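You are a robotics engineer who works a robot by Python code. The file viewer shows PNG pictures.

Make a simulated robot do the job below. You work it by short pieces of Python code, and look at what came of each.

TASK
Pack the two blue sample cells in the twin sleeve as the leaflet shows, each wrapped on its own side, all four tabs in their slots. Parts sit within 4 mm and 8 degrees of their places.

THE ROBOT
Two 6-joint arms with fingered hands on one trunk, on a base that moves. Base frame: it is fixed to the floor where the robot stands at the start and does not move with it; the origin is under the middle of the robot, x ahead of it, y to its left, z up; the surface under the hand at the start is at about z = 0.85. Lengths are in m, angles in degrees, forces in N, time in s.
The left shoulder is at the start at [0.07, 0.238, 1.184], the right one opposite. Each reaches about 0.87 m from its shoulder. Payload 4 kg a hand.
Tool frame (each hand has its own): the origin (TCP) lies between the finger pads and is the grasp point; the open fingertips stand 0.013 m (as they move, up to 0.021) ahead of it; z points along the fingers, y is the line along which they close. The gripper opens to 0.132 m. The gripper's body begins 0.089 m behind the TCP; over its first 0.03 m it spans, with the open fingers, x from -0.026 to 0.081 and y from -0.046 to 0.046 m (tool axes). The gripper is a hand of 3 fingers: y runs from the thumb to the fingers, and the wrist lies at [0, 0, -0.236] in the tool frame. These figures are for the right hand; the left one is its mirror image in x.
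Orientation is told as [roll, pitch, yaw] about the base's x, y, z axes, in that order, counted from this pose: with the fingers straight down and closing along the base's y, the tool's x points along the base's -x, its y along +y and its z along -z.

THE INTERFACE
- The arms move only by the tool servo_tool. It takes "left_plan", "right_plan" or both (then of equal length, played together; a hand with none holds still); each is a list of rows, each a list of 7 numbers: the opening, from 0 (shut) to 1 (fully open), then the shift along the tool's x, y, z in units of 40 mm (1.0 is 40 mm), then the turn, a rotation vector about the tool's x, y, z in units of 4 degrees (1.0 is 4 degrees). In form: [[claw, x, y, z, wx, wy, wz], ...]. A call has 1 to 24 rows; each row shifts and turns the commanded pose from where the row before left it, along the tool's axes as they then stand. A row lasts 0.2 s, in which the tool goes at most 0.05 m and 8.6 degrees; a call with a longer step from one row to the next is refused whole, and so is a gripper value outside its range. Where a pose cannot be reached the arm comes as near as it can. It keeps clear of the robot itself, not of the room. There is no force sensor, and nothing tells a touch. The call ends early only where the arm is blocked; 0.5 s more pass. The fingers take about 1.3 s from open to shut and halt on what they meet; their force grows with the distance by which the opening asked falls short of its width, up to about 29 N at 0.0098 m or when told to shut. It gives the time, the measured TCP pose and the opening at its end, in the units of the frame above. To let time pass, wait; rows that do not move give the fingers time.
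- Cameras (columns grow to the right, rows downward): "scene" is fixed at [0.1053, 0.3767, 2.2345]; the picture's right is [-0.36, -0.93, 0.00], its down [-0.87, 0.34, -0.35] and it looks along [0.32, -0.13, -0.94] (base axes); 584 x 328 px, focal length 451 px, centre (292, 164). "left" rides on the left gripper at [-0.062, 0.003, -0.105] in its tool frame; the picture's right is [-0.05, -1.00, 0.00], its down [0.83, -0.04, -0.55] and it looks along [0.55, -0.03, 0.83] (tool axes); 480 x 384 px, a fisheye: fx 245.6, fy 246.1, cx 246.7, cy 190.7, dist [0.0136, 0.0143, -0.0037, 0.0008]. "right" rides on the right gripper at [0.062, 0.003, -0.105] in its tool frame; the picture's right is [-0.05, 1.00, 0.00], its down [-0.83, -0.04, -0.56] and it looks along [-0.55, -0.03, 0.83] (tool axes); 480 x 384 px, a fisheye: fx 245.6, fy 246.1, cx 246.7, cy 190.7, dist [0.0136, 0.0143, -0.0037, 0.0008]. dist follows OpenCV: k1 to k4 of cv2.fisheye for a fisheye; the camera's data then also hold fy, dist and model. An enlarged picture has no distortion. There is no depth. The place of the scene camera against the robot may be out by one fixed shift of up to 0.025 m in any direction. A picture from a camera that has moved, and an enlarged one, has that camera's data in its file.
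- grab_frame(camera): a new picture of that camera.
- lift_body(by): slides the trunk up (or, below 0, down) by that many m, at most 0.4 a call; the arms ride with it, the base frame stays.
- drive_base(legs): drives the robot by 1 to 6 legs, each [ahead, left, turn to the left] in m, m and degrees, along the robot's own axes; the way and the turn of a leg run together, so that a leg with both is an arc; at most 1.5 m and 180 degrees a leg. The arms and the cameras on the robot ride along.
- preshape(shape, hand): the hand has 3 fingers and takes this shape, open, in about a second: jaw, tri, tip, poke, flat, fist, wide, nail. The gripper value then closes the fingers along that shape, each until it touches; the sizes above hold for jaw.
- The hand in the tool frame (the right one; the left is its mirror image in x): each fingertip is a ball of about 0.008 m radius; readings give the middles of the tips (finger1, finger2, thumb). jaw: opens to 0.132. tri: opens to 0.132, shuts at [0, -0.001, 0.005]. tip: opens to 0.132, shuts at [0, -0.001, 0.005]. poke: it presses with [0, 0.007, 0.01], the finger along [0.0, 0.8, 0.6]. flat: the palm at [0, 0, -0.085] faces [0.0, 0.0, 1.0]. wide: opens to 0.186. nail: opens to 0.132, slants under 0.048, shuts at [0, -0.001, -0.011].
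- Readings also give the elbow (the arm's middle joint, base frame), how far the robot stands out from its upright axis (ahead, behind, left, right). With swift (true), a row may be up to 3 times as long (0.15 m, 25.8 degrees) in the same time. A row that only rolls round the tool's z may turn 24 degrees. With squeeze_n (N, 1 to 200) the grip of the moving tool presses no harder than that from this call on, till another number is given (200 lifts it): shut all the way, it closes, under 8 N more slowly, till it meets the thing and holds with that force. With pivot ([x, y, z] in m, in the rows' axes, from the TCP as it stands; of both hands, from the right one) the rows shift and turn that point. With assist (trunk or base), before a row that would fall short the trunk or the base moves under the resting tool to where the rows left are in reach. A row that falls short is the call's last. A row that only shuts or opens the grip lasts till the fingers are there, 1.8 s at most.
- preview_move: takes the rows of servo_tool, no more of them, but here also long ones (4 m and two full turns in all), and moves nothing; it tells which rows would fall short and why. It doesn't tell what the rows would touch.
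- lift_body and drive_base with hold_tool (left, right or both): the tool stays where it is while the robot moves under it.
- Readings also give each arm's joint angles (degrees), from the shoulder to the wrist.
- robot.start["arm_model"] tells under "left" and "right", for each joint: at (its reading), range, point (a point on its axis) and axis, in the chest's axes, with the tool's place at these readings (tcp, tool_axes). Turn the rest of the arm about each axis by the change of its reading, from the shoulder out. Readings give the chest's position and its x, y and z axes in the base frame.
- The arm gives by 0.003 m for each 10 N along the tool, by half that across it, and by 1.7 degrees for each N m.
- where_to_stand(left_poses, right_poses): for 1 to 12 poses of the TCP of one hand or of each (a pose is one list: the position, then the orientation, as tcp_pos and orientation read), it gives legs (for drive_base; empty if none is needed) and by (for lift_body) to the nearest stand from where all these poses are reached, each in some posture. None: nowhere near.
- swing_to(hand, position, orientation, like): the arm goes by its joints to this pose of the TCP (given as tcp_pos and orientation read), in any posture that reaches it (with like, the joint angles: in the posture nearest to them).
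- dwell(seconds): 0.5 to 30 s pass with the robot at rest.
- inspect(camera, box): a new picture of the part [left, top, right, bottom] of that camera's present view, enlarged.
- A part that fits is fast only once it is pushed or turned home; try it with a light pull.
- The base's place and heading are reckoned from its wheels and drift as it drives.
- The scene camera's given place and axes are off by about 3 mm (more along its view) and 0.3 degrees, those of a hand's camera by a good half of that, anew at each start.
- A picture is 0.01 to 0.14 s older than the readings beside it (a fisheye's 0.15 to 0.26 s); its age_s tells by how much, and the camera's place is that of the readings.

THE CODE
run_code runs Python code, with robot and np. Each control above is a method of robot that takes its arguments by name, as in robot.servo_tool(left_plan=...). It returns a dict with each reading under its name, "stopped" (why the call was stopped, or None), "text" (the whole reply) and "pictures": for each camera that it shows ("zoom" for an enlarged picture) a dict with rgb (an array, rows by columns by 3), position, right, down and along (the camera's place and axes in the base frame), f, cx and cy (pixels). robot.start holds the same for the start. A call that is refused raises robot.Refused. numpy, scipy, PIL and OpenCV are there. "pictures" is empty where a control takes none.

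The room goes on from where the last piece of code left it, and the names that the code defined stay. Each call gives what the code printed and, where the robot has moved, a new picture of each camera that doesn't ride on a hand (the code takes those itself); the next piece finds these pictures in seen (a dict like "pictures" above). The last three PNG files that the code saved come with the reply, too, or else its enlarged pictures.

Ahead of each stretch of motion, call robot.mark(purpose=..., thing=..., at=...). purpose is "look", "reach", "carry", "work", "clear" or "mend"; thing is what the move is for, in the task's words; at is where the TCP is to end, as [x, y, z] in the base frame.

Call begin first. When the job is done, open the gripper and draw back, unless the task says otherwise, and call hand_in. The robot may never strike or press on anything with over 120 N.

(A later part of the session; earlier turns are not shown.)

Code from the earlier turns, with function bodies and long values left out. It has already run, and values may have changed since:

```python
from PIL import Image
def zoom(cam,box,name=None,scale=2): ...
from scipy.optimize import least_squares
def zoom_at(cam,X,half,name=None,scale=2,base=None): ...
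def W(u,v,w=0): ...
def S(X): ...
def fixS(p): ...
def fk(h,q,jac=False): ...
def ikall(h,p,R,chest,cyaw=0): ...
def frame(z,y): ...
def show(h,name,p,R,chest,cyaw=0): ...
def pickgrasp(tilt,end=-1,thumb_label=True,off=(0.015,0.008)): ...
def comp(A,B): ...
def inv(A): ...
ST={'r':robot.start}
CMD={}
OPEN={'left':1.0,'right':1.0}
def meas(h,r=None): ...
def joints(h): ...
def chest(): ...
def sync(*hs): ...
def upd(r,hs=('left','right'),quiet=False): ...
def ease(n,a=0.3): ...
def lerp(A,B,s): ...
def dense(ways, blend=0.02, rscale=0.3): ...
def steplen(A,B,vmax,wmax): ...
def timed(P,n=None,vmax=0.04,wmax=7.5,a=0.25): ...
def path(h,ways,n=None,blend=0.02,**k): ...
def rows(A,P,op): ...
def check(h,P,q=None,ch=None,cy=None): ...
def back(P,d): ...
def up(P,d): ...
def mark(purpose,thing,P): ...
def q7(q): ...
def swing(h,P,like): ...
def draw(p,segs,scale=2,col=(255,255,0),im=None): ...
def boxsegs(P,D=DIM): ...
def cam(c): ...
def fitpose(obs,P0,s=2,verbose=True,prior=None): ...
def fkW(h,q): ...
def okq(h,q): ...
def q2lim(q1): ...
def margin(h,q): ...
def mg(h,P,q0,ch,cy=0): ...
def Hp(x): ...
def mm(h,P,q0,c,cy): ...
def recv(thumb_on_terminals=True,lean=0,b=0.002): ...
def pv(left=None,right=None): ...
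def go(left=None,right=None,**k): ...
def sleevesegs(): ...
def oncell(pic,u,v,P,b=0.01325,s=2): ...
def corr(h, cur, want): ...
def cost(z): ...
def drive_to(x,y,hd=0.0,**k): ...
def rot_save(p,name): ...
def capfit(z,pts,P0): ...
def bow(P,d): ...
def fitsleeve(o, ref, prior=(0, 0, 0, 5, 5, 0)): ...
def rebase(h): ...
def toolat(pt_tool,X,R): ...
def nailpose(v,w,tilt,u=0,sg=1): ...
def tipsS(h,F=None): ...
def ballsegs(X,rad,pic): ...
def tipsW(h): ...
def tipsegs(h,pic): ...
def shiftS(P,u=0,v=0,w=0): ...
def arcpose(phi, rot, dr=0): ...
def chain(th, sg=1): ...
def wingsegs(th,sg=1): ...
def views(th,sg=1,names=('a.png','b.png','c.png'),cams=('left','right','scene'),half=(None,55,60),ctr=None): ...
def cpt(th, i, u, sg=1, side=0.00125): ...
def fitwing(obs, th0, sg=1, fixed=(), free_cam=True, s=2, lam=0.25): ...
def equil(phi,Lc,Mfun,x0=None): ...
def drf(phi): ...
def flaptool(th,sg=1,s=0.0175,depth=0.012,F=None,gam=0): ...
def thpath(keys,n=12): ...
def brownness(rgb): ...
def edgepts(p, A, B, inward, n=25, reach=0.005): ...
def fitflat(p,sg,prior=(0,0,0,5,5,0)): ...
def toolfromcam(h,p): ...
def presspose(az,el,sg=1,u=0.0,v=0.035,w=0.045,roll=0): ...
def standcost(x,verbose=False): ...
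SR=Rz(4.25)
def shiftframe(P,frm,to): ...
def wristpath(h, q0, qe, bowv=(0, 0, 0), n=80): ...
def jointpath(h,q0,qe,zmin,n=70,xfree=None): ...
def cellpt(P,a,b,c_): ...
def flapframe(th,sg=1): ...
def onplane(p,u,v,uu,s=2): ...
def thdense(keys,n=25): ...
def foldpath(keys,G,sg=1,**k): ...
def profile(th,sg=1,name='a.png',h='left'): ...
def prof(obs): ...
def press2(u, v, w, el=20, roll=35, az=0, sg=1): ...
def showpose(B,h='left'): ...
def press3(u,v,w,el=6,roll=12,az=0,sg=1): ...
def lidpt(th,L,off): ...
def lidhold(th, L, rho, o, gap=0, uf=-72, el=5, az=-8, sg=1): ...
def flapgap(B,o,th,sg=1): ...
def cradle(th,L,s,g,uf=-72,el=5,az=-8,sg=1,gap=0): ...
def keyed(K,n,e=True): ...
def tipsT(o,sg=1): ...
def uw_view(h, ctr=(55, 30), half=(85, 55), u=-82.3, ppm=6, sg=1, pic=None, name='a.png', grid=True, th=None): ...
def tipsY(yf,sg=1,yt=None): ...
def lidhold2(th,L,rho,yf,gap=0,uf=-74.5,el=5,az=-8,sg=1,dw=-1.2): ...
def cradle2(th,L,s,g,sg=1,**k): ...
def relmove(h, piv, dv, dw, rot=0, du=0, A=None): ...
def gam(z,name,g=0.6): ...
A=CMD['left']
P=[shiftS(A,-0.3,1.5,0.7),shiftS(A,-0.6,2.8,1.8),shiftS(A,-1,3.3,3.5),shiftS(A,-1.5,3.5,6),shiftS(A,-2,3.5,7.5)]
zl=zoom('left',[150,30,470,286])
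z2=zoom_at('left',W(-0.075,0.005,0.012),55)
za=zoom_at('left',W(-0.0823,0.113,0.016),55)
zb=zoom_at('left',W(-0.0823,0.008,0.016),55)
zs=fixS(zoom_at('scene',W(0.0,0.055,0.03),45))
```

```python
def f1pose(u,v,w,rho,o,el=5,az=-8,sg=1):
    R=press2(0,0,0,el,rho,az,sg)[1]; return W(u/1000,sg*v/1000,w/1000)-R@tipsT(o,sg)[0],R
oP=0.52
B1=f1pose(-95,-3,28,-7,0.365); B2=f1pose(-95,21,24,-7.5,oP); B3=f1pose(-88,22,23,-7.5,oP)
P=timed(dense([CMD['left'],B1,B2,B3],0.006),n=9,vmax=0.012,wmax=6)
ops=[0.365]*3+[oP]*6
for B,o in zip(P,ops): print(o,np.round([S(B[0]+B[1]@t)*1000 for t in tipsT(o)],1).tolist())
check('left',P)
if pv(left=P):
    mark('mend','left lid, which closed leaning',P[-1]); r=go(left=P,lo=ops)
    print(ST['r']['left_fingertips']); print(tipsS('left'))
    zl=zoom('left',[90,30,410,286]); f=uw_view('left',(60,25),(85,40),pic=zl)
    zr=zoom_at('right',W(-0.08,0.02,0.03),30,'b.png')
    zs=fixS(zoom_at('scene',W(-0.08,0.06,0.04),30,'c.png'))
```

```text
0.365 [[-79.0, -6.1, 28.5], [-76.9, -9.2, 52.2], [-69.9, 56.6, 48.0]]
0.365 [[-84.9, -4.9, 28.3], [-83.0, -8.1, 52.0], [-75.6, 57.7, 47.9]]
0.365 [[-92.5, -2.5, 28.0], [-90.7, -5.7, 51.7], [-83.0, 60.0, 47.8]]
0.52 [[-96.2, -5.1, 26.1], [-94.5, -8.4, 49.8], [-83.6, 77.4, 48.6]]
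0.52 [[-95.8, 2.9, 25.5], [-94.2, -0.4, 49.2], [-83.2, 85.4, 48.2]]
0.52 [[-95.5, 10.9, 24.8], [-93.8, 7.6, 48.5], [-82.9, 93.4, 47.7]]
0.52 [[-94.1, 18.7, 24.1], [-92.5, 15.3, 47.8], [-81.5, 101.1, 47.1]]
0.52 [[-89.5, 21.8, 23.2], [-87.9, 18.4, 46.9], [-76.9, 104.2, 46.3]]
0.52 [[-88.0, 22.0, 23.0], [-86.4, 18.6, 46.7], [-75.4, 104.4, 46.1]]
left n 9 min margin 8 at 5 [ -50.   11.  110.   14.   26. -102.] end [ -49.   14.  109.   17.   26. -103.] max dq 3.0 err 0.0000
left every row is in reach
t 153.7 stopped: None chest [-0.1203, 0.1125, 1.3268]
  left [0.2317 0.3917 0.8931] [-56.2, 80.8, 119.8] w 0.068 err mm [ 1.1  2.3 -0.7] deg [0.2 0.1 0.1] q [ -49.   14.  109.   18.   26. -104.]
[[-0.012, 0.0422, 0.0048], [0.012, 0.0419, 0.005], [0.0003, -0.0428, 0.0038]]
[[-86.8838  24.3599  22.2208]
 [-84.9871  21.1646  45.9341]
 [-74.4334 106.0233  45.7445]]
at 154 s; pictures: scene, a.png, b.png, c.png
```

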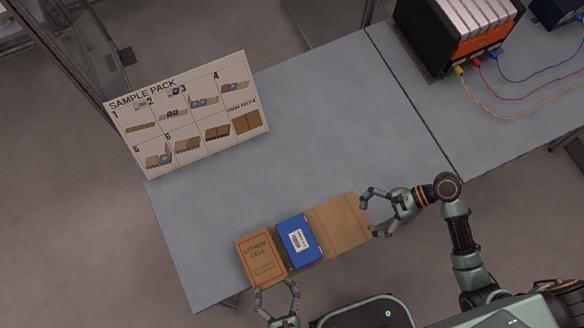

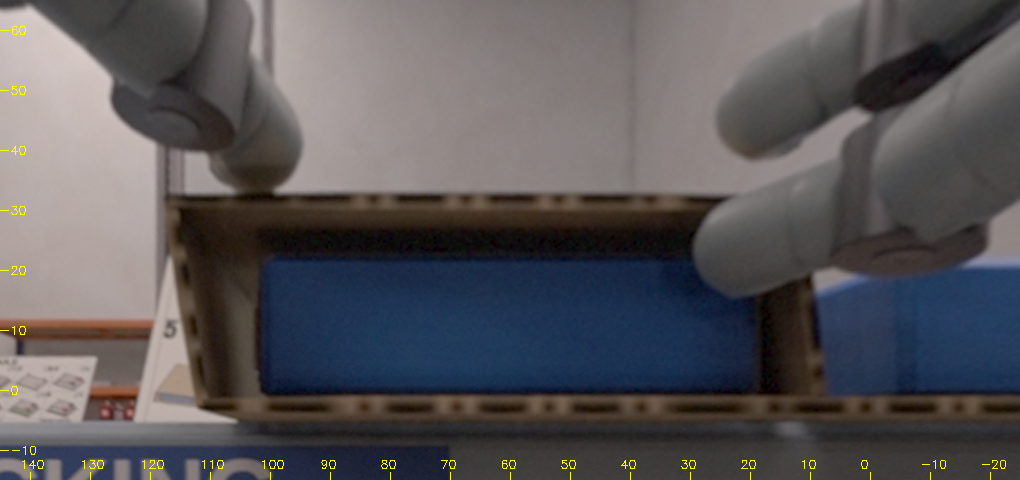

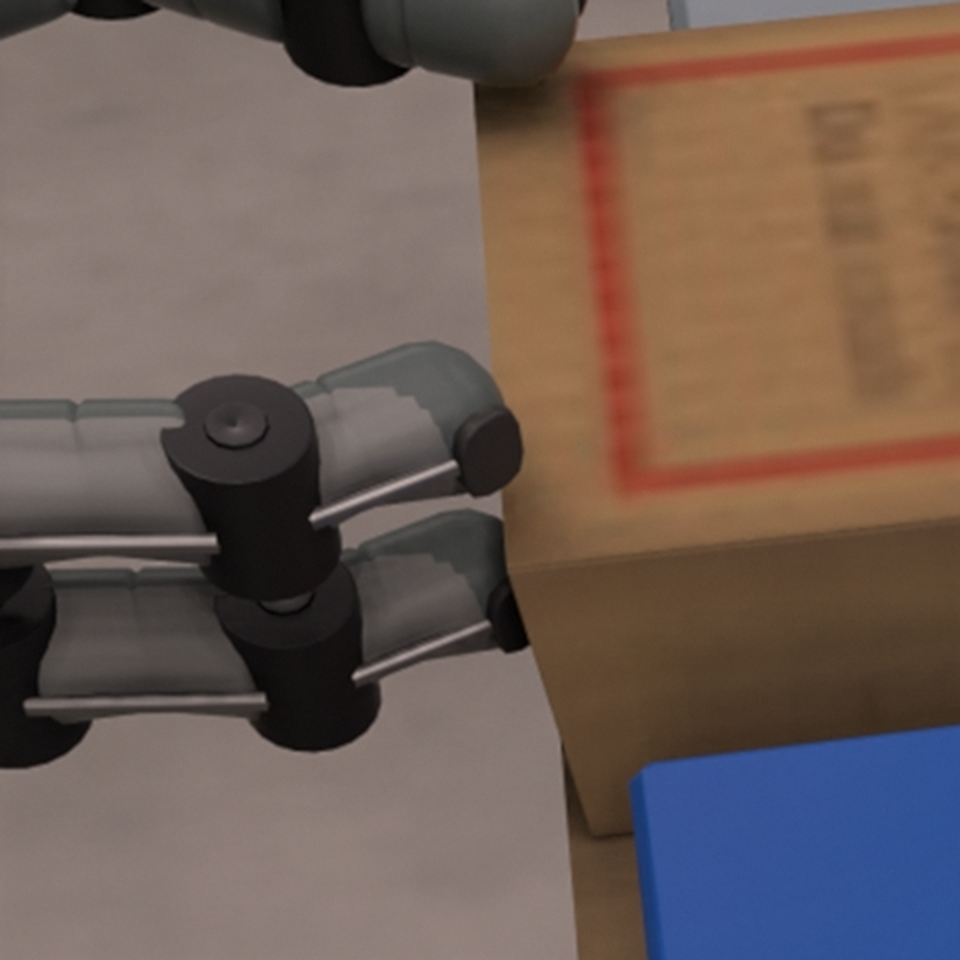

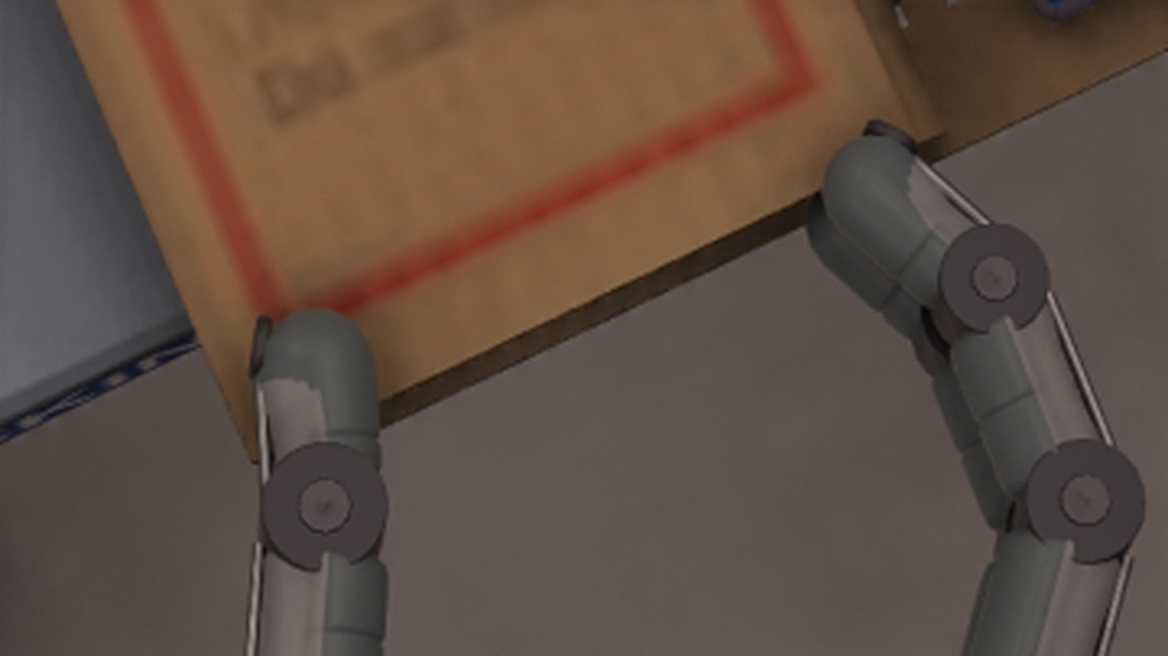

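```python
A=CMD['left']; B1=shiftS(A,5,0,0)
B2=relmove('left',(105,45),0,-3.3,rot=-5.3,A=B1)
T=np.array(ST['r']['left_fingertips'])
for C in (A,B1,B2): print(np.round([S(C[0]+C[1]@t)*1000 for t in T],1).tolist())
P=[lerp(A,B1,0.5),B1]+[lerp(B1,B2,s) for s in (0.3,0.55,0.72,0.87,1.0)]
r=go(left=P)
print(ST['r']['left_fingertips']); print(tipsS('left'))
zl=zoom('left',[90,30,410,286]); f=uw_view('left',(60,25),(85,40),pic=zl)
zr=zoom_at('right',W(-0.07,0.02,0.025),30,'b.png')
zs=fixS(zoom_at('scene',W(-0.04,0.03,0.04),36,'c.png'))
```

```text
[[-88.2, 22.1, 23.0], [-86.3, 19.0, 46.8], [-75.7, 103.9, 46.3]]
[[-83.2, 22.1, 23.0], [-81.3, 19.0, 46.8], [-70.7, 103.9, 46.3]]
[[-83.2, 20.5, 27.5], [-81.3, 19.6, 51.4], [-70.7, 104.0, 43.1]]
t 155.6 stopped: None chest [-0.1207, 0.1124, 1.3268]
  left [0.2367 0.3898 0.8948] [-29.4, 85.2, 146.4] w 0.0687 err mm [1.1 0.2 0.4] deg [ 0.1 -0.1  0.1] q [-48.  14. 108.  16.  26. -97.]
[[-0.0118, 0.0428, 0.0042], [0.012, 0.0419, 0.005], [0.0003, -0.0428, 0.0038]]
[[-82.6793  20.0841  27.9771]
 [-80.1839  19.6353  51.6722]
 [-69.5795 104.1012  43.5801]]
at 156 s; pictures: scene, a.png, b.png, c.png
```

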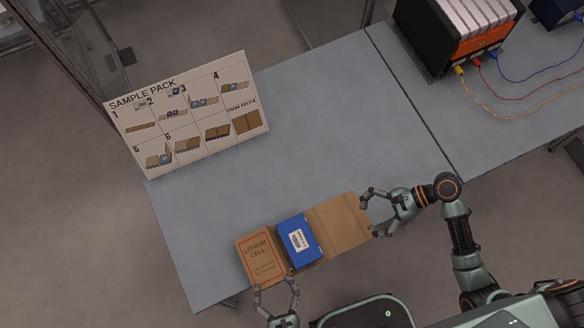

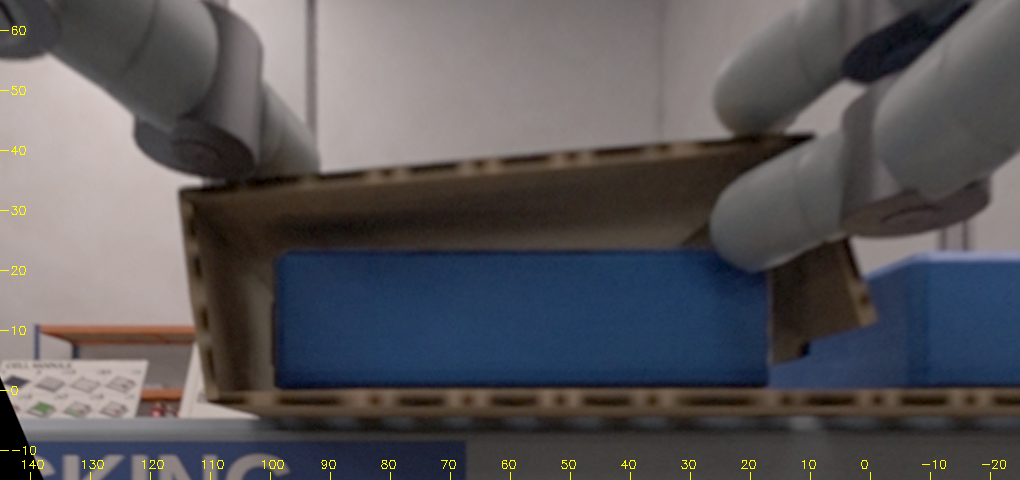

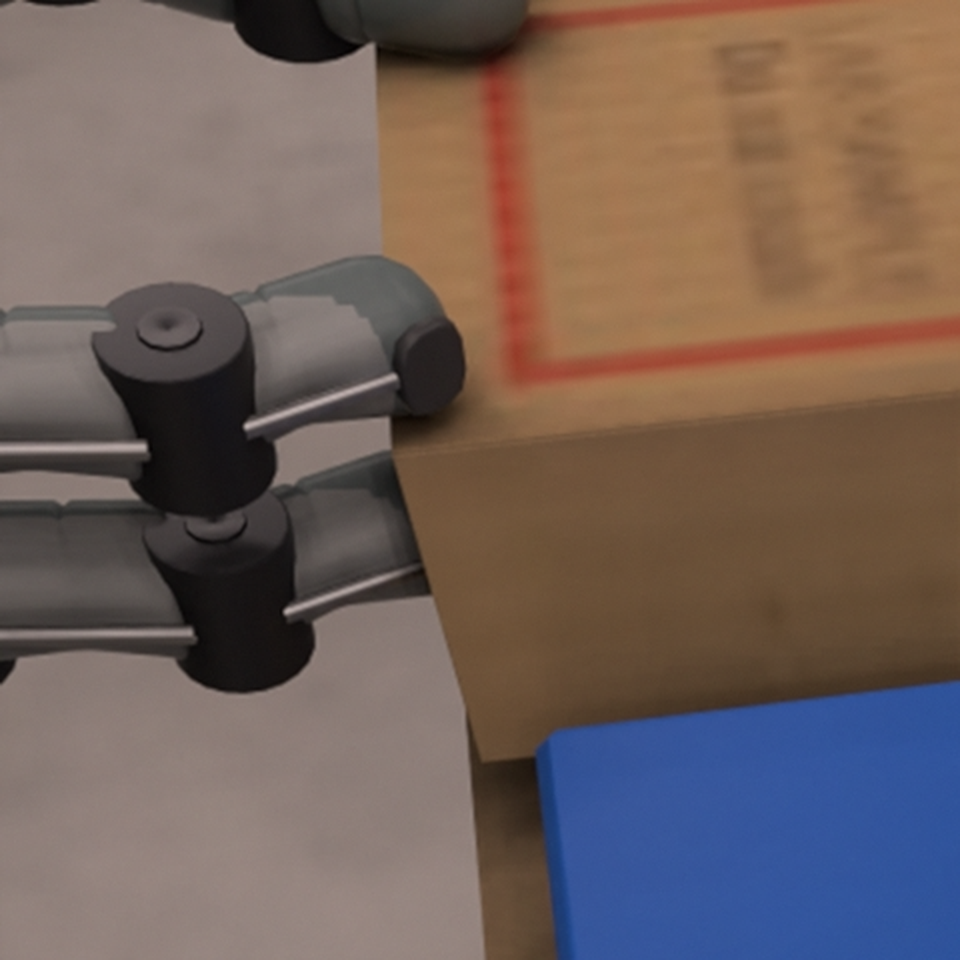

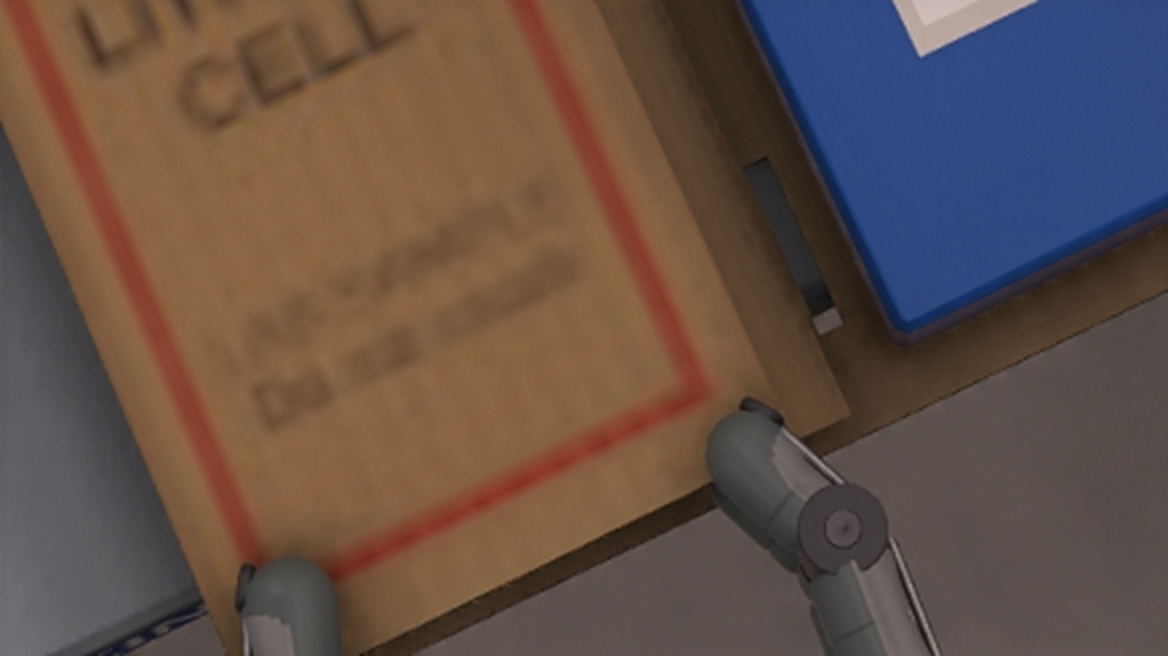

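```python
def tipsT(o,sg=1): return np.array([[-.012*sg,.008+.066*o,.005],[.012*sg,.008+.066*o,.005],[0,-.0085-.066*o,.004]])
def cradle3(th,L,s,g,sg=1,gap=0,uf=-71,el=5,az=-8):
    def res(x):
        B=lidhold(th,L,x[0],x[1],gap,uf,el,az,sg); T=np.array([S(B[0]+B[1]@t)*1000*[1,sg,1] for t in tipsT(x[1],sg)])
        c_=chain(th,1)*1000; a=np.radians(np.sum(th)); d=np.array([np.cos(a),np.sin(a)]); n=np.array([d[1],-d[0]])
        return [(T[0,1:]-c_[2])@d-s,(T[0,1:]-c_[2])@n-9.25-g]
    return least_squares(res,[0,0.5],x_scale=[10,0.1]).x
for t,L,s,g in [((70,73,74),74,25,7),((79,81,74),74,25,5),((79,81,74),74,25,0),((79,81,100),74,25,0),((79,81,114),74,25,0)]:
    print(t,np.round(cradle3(t,L,s,g),3))
rho0,o0=cradle3((70,73,74),74,25,7); rho1,_=cradle3((79,81,74),74,25,6)
A=CMD['left']
ways=[shiftS(A,-13,0,5),shiftS(A,-27,-2,16),lidhold((70,73,74),74,rho0,o0,gap=7,uf=-103),lidhold((70,73,74),74,rho0,o0,gap=6,uf=-73),lidhold((70,73,74),74,rho0,o0,gap=0,uf=-71),lidhold((79,81,74),74,rho1,o0,uf=-71)]
P=timed(dense([A]+ways,0.009),vmax=0.011,wmax=5); ops=[oP]*4+[o0]*(len(P)-4)
for B,o in zip(P,ops): print(round(o,2),np.round([S(B[0]+B[1]@t)*1000 for t in tipsT(o)],1).tolist())
check('left',P); pv(left=P)
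```

```text
(70, 73, 74) [20.291  0.334]
(79, 81, 74) [2.263 0.324]
(79, 81, 74) [-0.616  0.298]
(79, 81, 100) [-10.439   0.254]
(79, 81, 114) [-15.04    0.221]
0.52 [[-83.9, 20.3, 27.8], [-82.3, 19.1, 51.7], [-71.3, 104.0, 43.1]]
0.52 [[-86.8, 20.3, 28.9], [-85.2, 19.1, 52.9], [-74.3, 104.0, 44.3]]
0.52 [[-92.9, 20.2, 31.6], [-91.2, 19.0, 55.5], [-80.3, 103.9, 47.0]]
0.52 [[-101.1, 19.6, 36.6], [-99.5, 18.4, 60.5], [-88.6, 103.2, 51.9]]
0.33 [[-106.9, 30.0, 44.9], [-105.3, 29.1, 68.8], [-98.1, 89.6, 58.5]]
0.33 [[-107.0, 26.2, 56.9], [-105.0, 27.2, 80.8], [-98.5, 86.7, 65.6]]
0.33 [[-105.9, 22.5, 69.0], [-103.6, 25.5, 92.7], [-97.9, 83.6, 72.5]]
0.33 [[-104.8, 18.9, 81.2], [-102.1, 24.0, 104.5], [-97.2, 80.2, 79.4]]
0.33 [[-103.6, 15.7, 93.4], [-100.6, 22.7, 116.2], [-96.6, 76.6, 86.3]]
0.33 [[-95.1, 14.0, 99.0], [-92.0, 22.0, 121.4], [-88.4, 74.7, 89.4]]
0.33 [[-84.2, 13.8, 98.7], [-81.1, 21.8, 121.2], [-77.5, 74.4, 89.1]]
0.33 [[-73.9, 12.0, 96.3], [-70.8, 19.9, 118.7], [-67.2, 72.6, 86.8]]
0.33 [[-71.0, 6.3, 87.0], [-68.1, 13.0, 109.9], [-64.0, 67.4, 80.9]]
0.33 [[-71.1, 1.1, 77.0], [-68.3, 5.8, 100.4], [-63.5, 62.4, 76.2]]
0.33 [[-71.0, -3.4, 68.2], [-68.5, -0.5, 91.9], [-63.1, 57.7, 72.1]]
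0.33 [[-71.0, -6.3, 62.2], [-68.7, -4.7, 86.1], [-62.9, 54.5, 69.3]]
0.33 [[-71.0, -7.7, 59.4], [-68.7, -6.7, 83.2], [-62.7, 52.9, 68.0]]
0.33 [[-71.0, -8.1, 58.5], [-68.8, -7.2, 82.4], [-62.7, 52.4, 67.6]]
left n 18 min margin 4 at 8 [-57.  14. 122.  25.  22. -87.] end [-49.   6. 116.   6.  18. -89.] max dq 6.0 err 0.0000
left every row is in reach
at 156 s; pictures: scene
```

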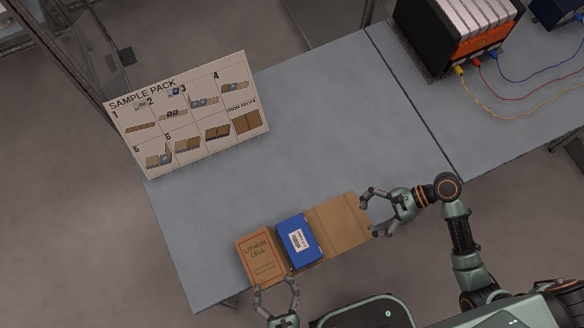

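```python
P=timed(dense([A]+ways[:3],0.009),vmax=0.013,wmax=5); ops=[oP]*4+[o0]*(len(P)-4)
mark('mend','end flap of the left wing',P[-1]); r=go(left=P,lo=ops)
print(ST['r']['left_fingertips']); print(tipsS('left'))
zl=zoom('left',[130,0,470,272]); f=uw_view('left',(55,55),(85,62),pic=zl,th=(70,73,74))
ps=views((70,73,74),names=('b.png','c.png'),cams=('right','scene'),half=(55,60))
```

```text
t 157.8 stopped: None chest [-0.1204, 0.1126, 1.3268]
  left [0.2145 0.3726 0.9558] [75.8, 69.4, -106.8] w 0.0425 err mm [ 0.3 -0.   2.3] deg [ 0.3 -0.1  0.3] q [-58.  13. 123.  26.  21. -86.]
[[-0.0116, 0.0289, 0.0046], [0.0118, 0.0284, 0.005], [-0.0001, -0.03, 0.0039]]
[[-102.8382   15.4234  101.4022]
 [ -99.4377   23.521   123.1009]
 [ -96.3623   74.3655   92.1371]]
at 158 s; pictures: scene, a.png, b.png, c.png
```

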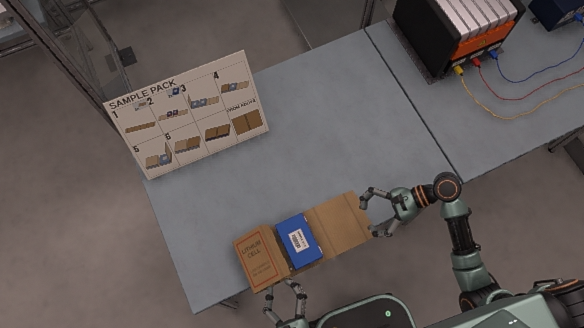

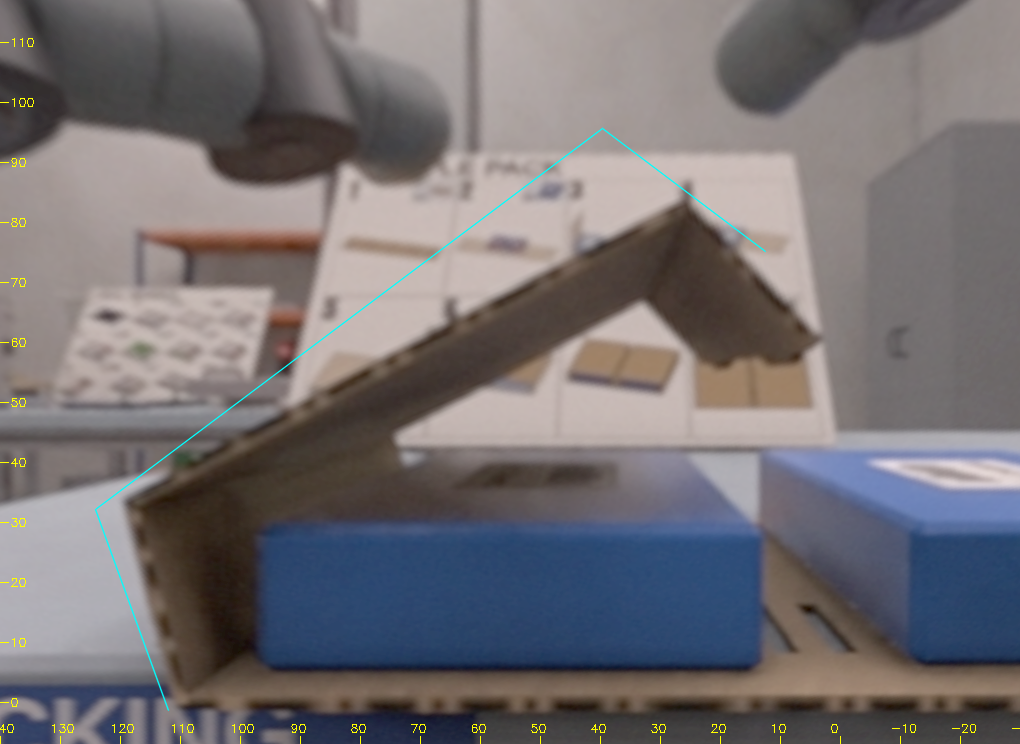

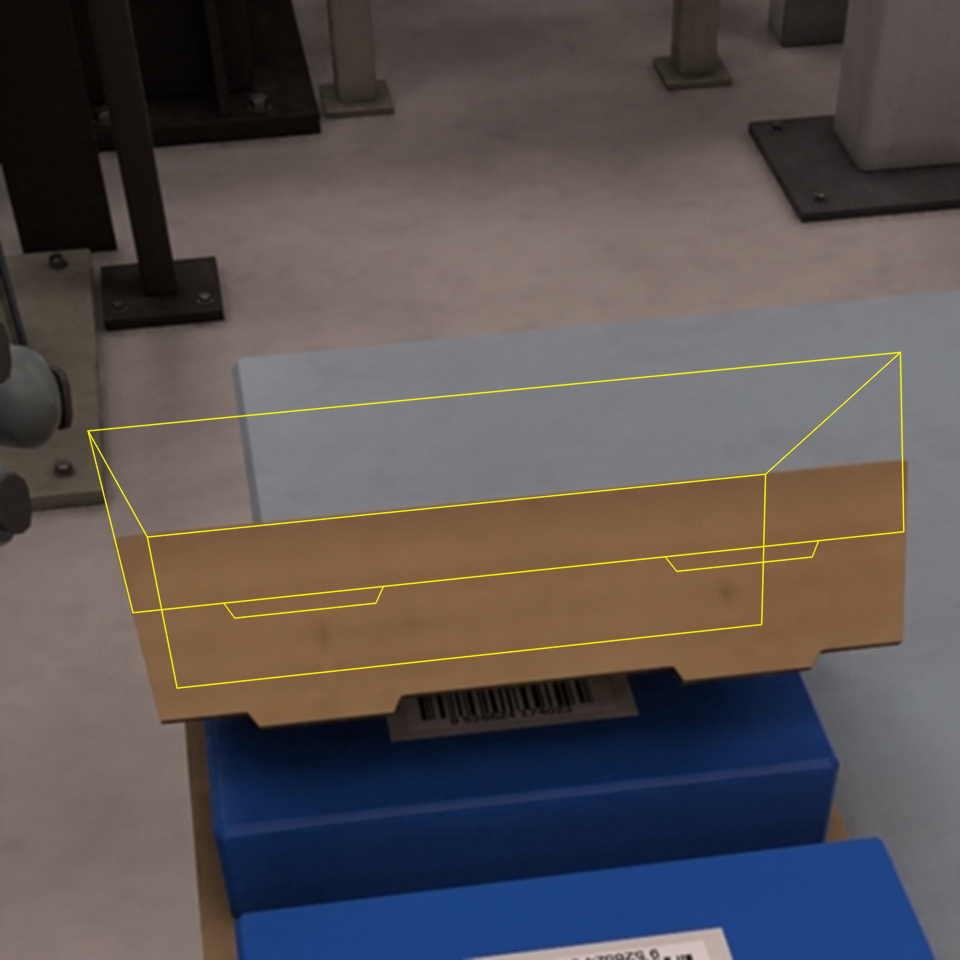

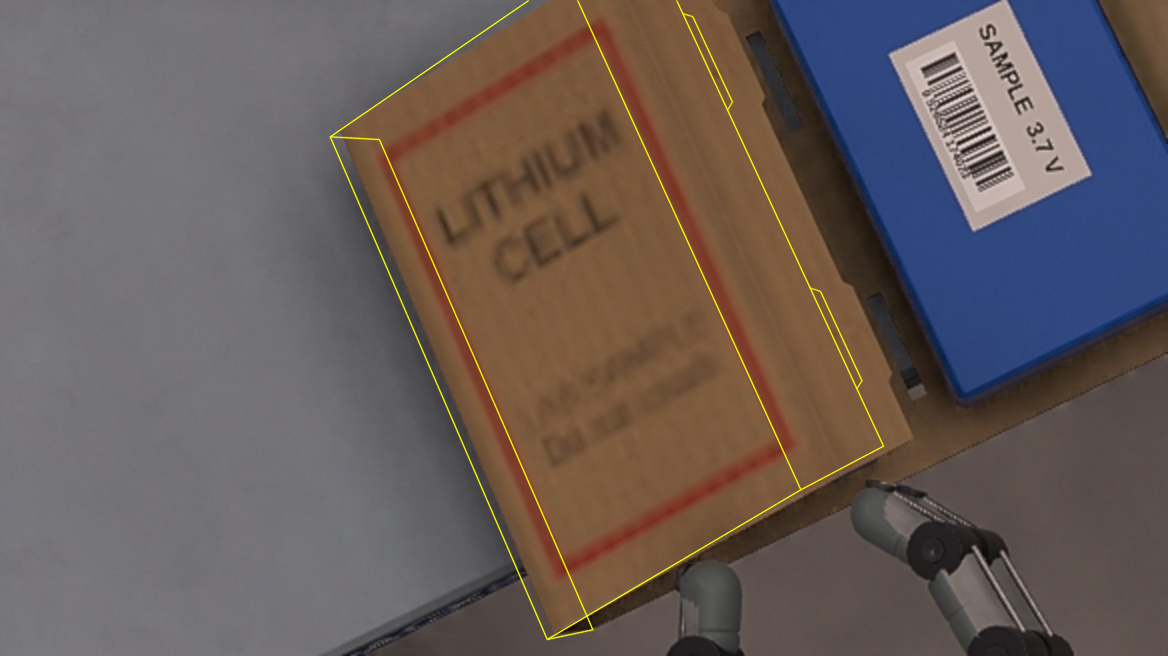

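```python
R0_=(77.3,74.5,72.5); C0=(81,79,72.5); C1=(81,79,103)
rhoA,oA=cradle3(R0_,74,25,7); rhoB,_=cradle3(C0,74,25,6); rhoC,oC=cradle3(C1,74,25,0); print(rhoA,rhoB,rhoC,oC)
def dn(B,w=-1.2): return shiftS(B,0,0,w)
ways=[dn(lidhold(R0_,74,rhoA+2,o0,gap=9,uf=-84)),dn(lidhold(R0_,74,rhoA,o0,gap=1,uf=-71)),dn(lidhold(C0,74,rhoB,o0,uf=-71))]
Pa=timed(dense([CMD['left']]+ways,0.006),vmax=0.011,wmax=5)
BC=dn(lidhold(C1,74,rhoC,oC,uf=-71)); Pb=[lerp(Pa[-1],BC,s) for s in (0.15,0.4,0.65,0.88,1.0)]
ops=[o0]*len(Pa)+[o0-0.04,o0-0.04,oC,oC,oC]; P=Pa+Pb
for B,o in zip(P,ops): print(round(o,2),np.round([S(B[0]+B[1]@t)*1000 for t in tipsT(o)],1).tolist())
check('left',P)
if pv(left=P):
    mark('mend','end flap of the left wing',P[-1]); r=go(left=P,lo=ops)
    print(ST['r']['left_fingertips']); print(tipsS('left'))
    zl=zoom('left',[130,10,470,282]); f=uw_view('left',(55,42),(85,52),pic=zl,th=C1)
    zr=zoom_at('right',W(-0.05,0.02,0.05),35,'b.png')
```

```text
12.163907597019328 3.4594602045549885 -11.474843967399092 0.24709430766123475
0.33 [[-100.8, 12.7, 97.7], [-97.7, 20.4, 120.2], [-94.0, 73.5, 88.9]]
0.33 [[-93.1, 7.8, 92.5], [-90.2, 14.5, 115.4], [-86.1, 68.8, 86.3]]
0.33 [[-84.6, 2.7, 86.7], [-81.8, 8.3, 109.9], [-77.3, 63.9, 83.3]]
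0.33 [[-75.6, -0.5, 80.4], [-72.9, 4.5, 103.7], [-68.2, 60.8, 78.7]]
0.33 [[-71.0, -4.4, 70.9], [-68.4, -0.8, 94.5], [-63.2, 56.8, 73.0]]
0.33 [[-71.0, -8.3, 61.1], [-68.7, -6.6, 84.9], [-62.9, 52.5, 68.1]]
0.33 [[-71.0, -9.4, 58.2], [-68.7, -8.3, 82.1], [-62.8, 51.2, 66.6]]
0.29 [[-70.8, -5.5, 56.0], [-68.7, -5.3, 79.9], [-63.1, 49.5, 66.8]]
0.29 [[-71.0, -3.1, 52.5], [-69.1, -4.4, 76.4], [-63.1, 51.0, 67.0]]
0.25 [[-70.8, 2.4, 49.5], [-69.1, -0.5, 73.2], [-63.6, 49.4, 66.8]]
0.25 [[-70.9, 4.7, 46.6], [-69.4, 0.5, 70.1], [-63.7, 50.6, 66.7]]
0.25 [[-71.0, 6.0, 45.1], [-69.6, 1.0, 68.5], [-63.8, 51.2, 66.6]]
left n 12 min margin 5 at 0 [-57.  13. 123.  24.  21. -85.] end [ -48.    7.  114.    8.   19. -104.] max dq 4.0 err 0.0000
left every row is in reach
t 160.6 stopped: None chest [-0.1199, 0.1128, 1.3281]
  left [0.2488 0.3556 0.9147] [-65.5, 77.6, 110.4] w 0.0331 err mm [ 1.4 -0.2 -0.3] deg [-0.2  0.1  0.2] q [ -48.    6.  114.    8.   19. -105.]
[[-0.0121, 0.0267, 0.0055], [0.0127, 0.0239, 0.0046], [0.0003, -0.0249, 0.0051]]
[[-69.4951   3.2506  44.1753]
 [-68.4787   0.9709  69.024 ]
 [-61.3511  50.7483  66.4043]]
at 161 s; pictures: scene, a.png, b.png
```

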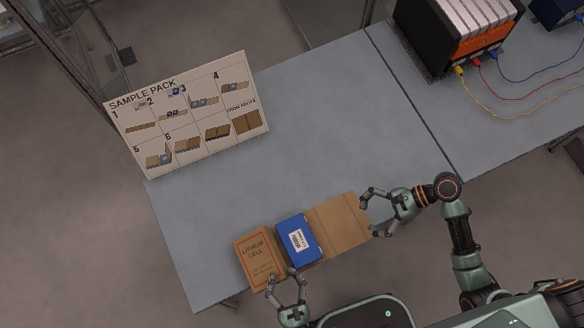

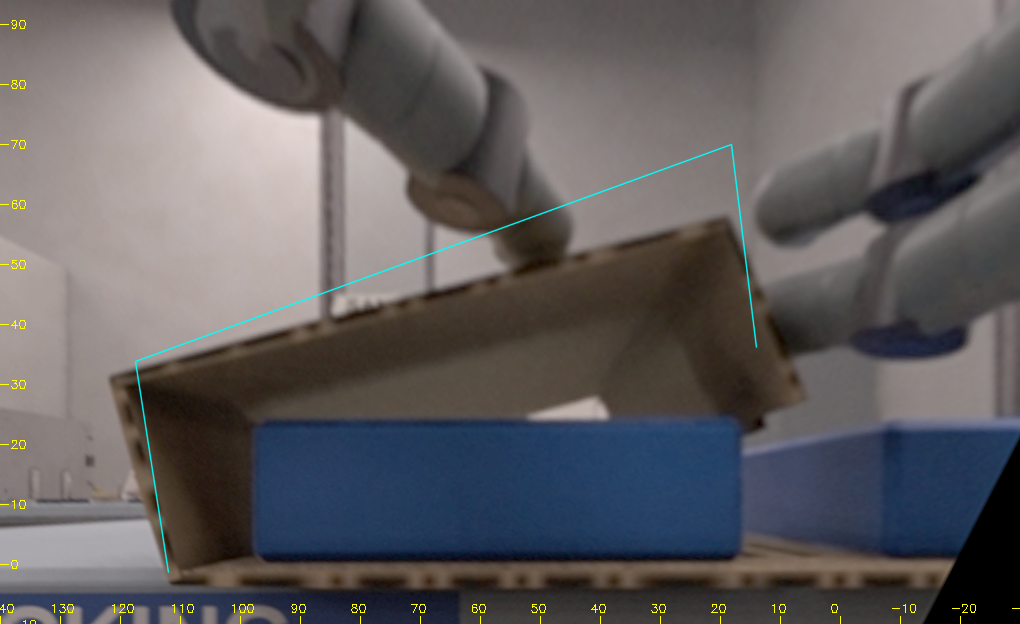

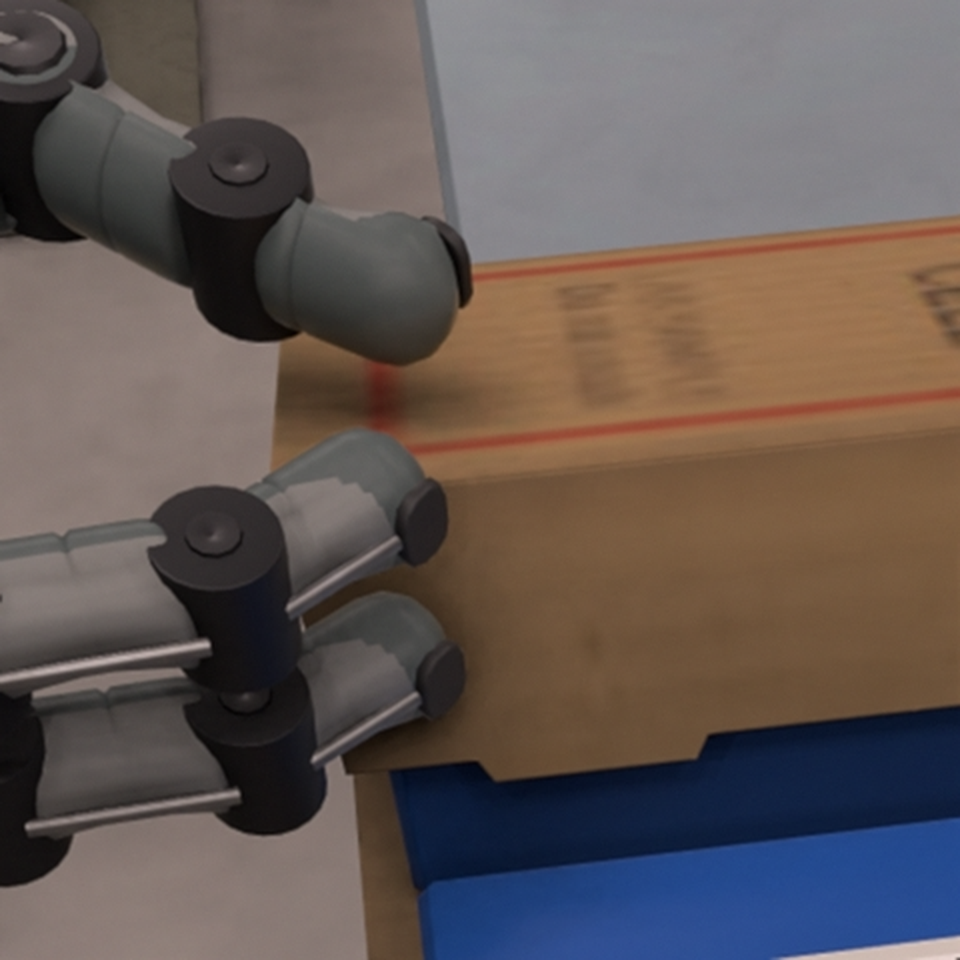

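```python
A=CMD['left']; f1v=S(A[0]+A[1]@tipsT(OPEN['left'])[0])*1000; print(f1v)
n=10; os_=np.r_[np.linspace(OPEN['left'],0.88,9)[1:],0.88,0.88]
rhos=[-10.3,-8.3,-6,-3.7,-1.5,0.6,2.6,5,9.5,12.3]; azs=np.linspace(-8,-5,n+1)[1:]
P=[f1pose(f1v[0]-0.1*(i+1),f1v[1],f1v[2]+0.15*(i+1),rhos[i],os_[i],5,azs[i]) for i in range(n)]
for B,o in zip(P,os_): print(round(o,2),np.round([S(B[0]+B[1]@t)*1000 for t in tipsT(o)],1).tolist())
check('left',P)
if pv(left=P):
    mark('mend','left wall and end flap',P[-1]); r=go(left=P,lo=list(os_))
    print(ST['r']['left_fingertips']); print(tipsS('left'))
    zl=zoom('left',[80,0,420,272]); f=uw_view('left',(60,35),(85,45),pic=zl)
    zs=fixS(zoom_at('scene',W(-0.06,0.06,0.04),36,'c.png'))
```

```text
[-71.       6.0001  45.0781]
0.33 [[-71.1, 6.0, 45.2], [-69.6, 1.5, 68.8], [-62.6, 61.8, 67.7]]
0.41 [[-71.2, 6.0, 45.4], [-69.6, 2.3, 69.0], [-61.6, 72.9, 67.4]]
0.48 [[-71.3, 6.0, 45.5], [-69.5, 3.3, 69.3], [-60.8, 84.1, 65.9]]
0.56 [[-71.4, 6.0, 45.7], [-69.5, 4.2, 69.5], [-60.2, 95.2, 63.5]]
0.64 [[-71.5, 6.0, 45.8], [-69.5, 5.1, 69.7], [-59.8, 106.3, 60.5]]
0.72 [[-71.6, 6.0, 46.0], [-69.5, 6.0, 69.9], [-59.6, 117.2, 56.9]]
0.8 [[-71.7, 6.0, 46.1], [-69.5, 6.9, 70.0], [-59.5, 128.0, 52.6]]
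0.88 [[-71.8, 6.0, 46.3], [-69.5, 7.9, 70.1], [-59.8, 138.7, 46.8]]
0.88 [[-71.9, 6.0, 46.4], [-69.5, 9.8, 70.0], [-61.5, 138.4, 36.5]]
0.88 [[-72.0, 6.0, 46.6], [-69.5, 10.9, 69.9], [-62.9, 137.9, 30.2]]
left n 10 min margin 9 at 3 [ -48.   11.  113.   19.   21. -104.] end [-47.  14. 109.  25.  24. -90.] max dq 5.0 err 0.0000
left every row is in reach
t 163.1 stopped: None chest [-0.1197, 0.1128, 1.3281]
  left [0.2441 0.4012 0.898 ] [68.1, 76.7, -112.1] w 0.1181 err mm [-0.1 -0.1  0.3] deg [-0.1 -0.1  0. ] q [-48.  14. 110.  25.  25. -91.]
[[-0.0125, 0.0697, 0.0049], [0.012, 0.066, 0.0056], [-0.0007, -0.0669, 0.0042]]
[[-72.5229   2.2614  47.2922]
 [-69.0803  10.8578  70.2852]
 [-62.923  137.8966  29.6787]]
at 163 s; pictures: scene, a.png, c.png
```

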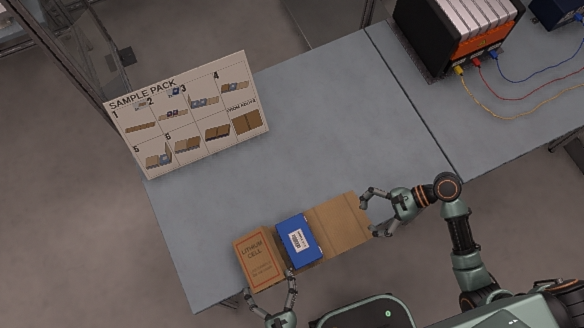

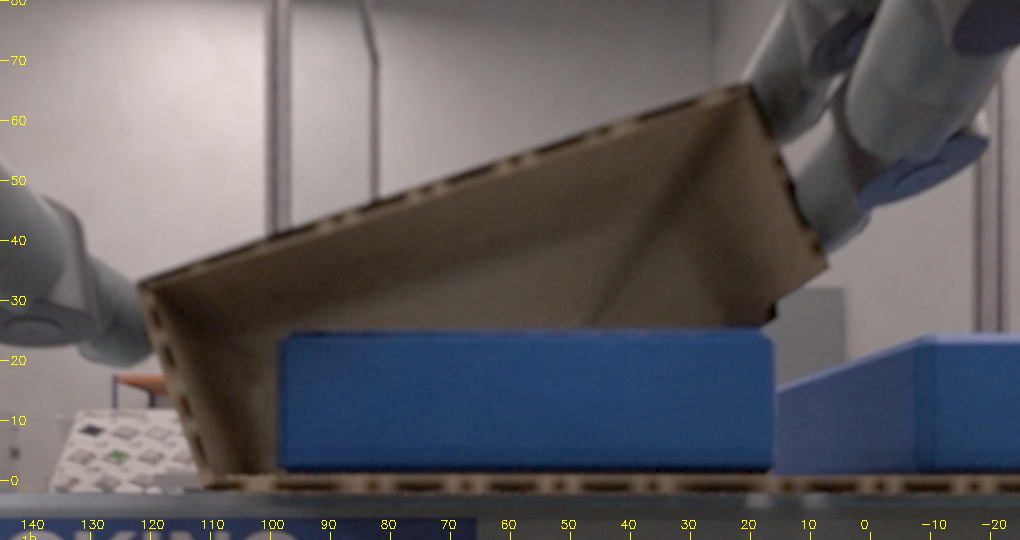

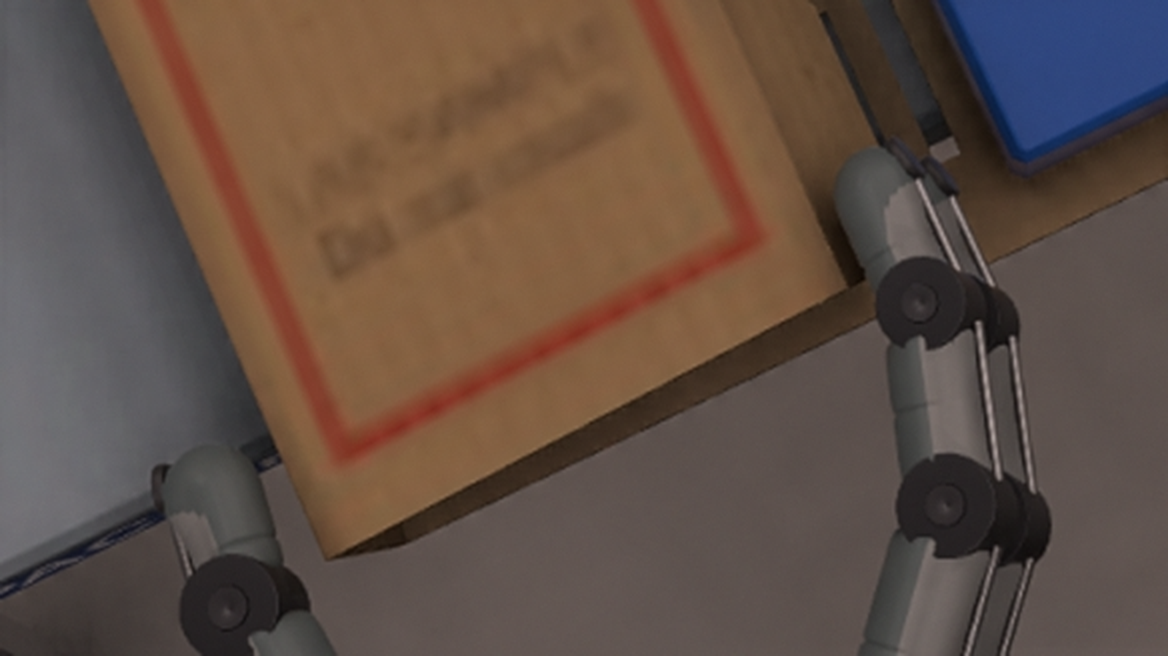

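```python
def boxhold(f1,tb,o,uf=-72,el=5,az=-5,sg=1):
    # hand centred between the places (v,w) where the lower finger's and the thumb's tips are to be
    f1=np.array(f1,float); tb=np.array(tb,float); d=tb-f1; L=np.linalg.norm(d); rho=np.degrees(np.arcsin(12/L)-np.arctan2(d[1],d[0]))
    R=press2(0,0,0,el,rho,az,sg)[1]; T=tipsT(o,sg); m=(T[0]+T[2])/2; du=((R@(m-T[0]))@SR[:,0])*1000; c=(f1+tb)/2
    return W((uf+du)/1000,sg*c[0]/1000,c[1]/1000)-R@m,R
A=CMD['left']; B=boxhold((-4.6,34),(121.7,26.5),0.80)
P=[lerp(A,B,s) for s in (0.08,0.25,0.45,0.65,0.85,1.0)]; ops=[0.84,0.84,0.80,0.80,0.80,0.80]
for C,o in zip(P,ops): print(round(o,2),np.round([S(C[0]+C[1]@t)*1000 for t in tipsT(o)],1).tolist())
if pv(left=P):
    r=go(left=P,lo=ops)
    print(ST['r']['left_fingertips']); print(tipsS('left'))
    zl=zoom('left',[90,10,420,274]); f=uw_view('left',(55,32),(80,42),pic=zl,th=(89,79,90))
    zs=fixS(zoom_at('scene',W(-0.06,0.05,0.04),36,'c.png'))
```

```text
0.84 [[-71.9, 7.5, 45.1], [-69.4, 12.3, 68.4], [-63.1, 134.3, 30.4]]
0.84 [[-71.9, 5.1, 43.0], [-69.5, 9.7, 66.5], [-63.0, 132.1, 29.7]]
0.8 [[-71.8, 5.0, 40.1], [-69.4, 9.2, 63.6], [-63.1, 126.9, 29.3]]
0.8 [[-71.9, 2.2, 37.8], [-69.5, 6.2, 61.3], [-63.0, 124.2, 28.4]]
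0.8 [[-71.9, -0.5, 35.4], [-69.6, 3.2, 59.0], [-63.0, 121.6, 27.5]]
0.8 [[-72.0, -2.5, 33.6], [-69.6, 1.0, 57.3], [-62.9, 119.6, 26.9]]
left every row is in reach
t 165.1 stopped: None chest [-0.1201, 0.113, 1.328]
  left [0.2459 0.3894 0.8918] [60.8, 80.1, -119.3] w 0.1064 err mm [0.7 1.8 2.2] deg [ 0.2 -0.2  0.3] q [-47.  10. 108.  20.  24. -92.]
[[-0.0124, 0.0614, 0.006], [0.0119, 0.0604, 0.0058], [0.0, -0.0605, 0.0055]]
[[-69.987   -1.5291  35.2963]
 [-67.808    2.9554  59.1012]
 [-60.9351 120.5169  29.2588]]
at 165 s; pictures: scene, a.png, c.png
```

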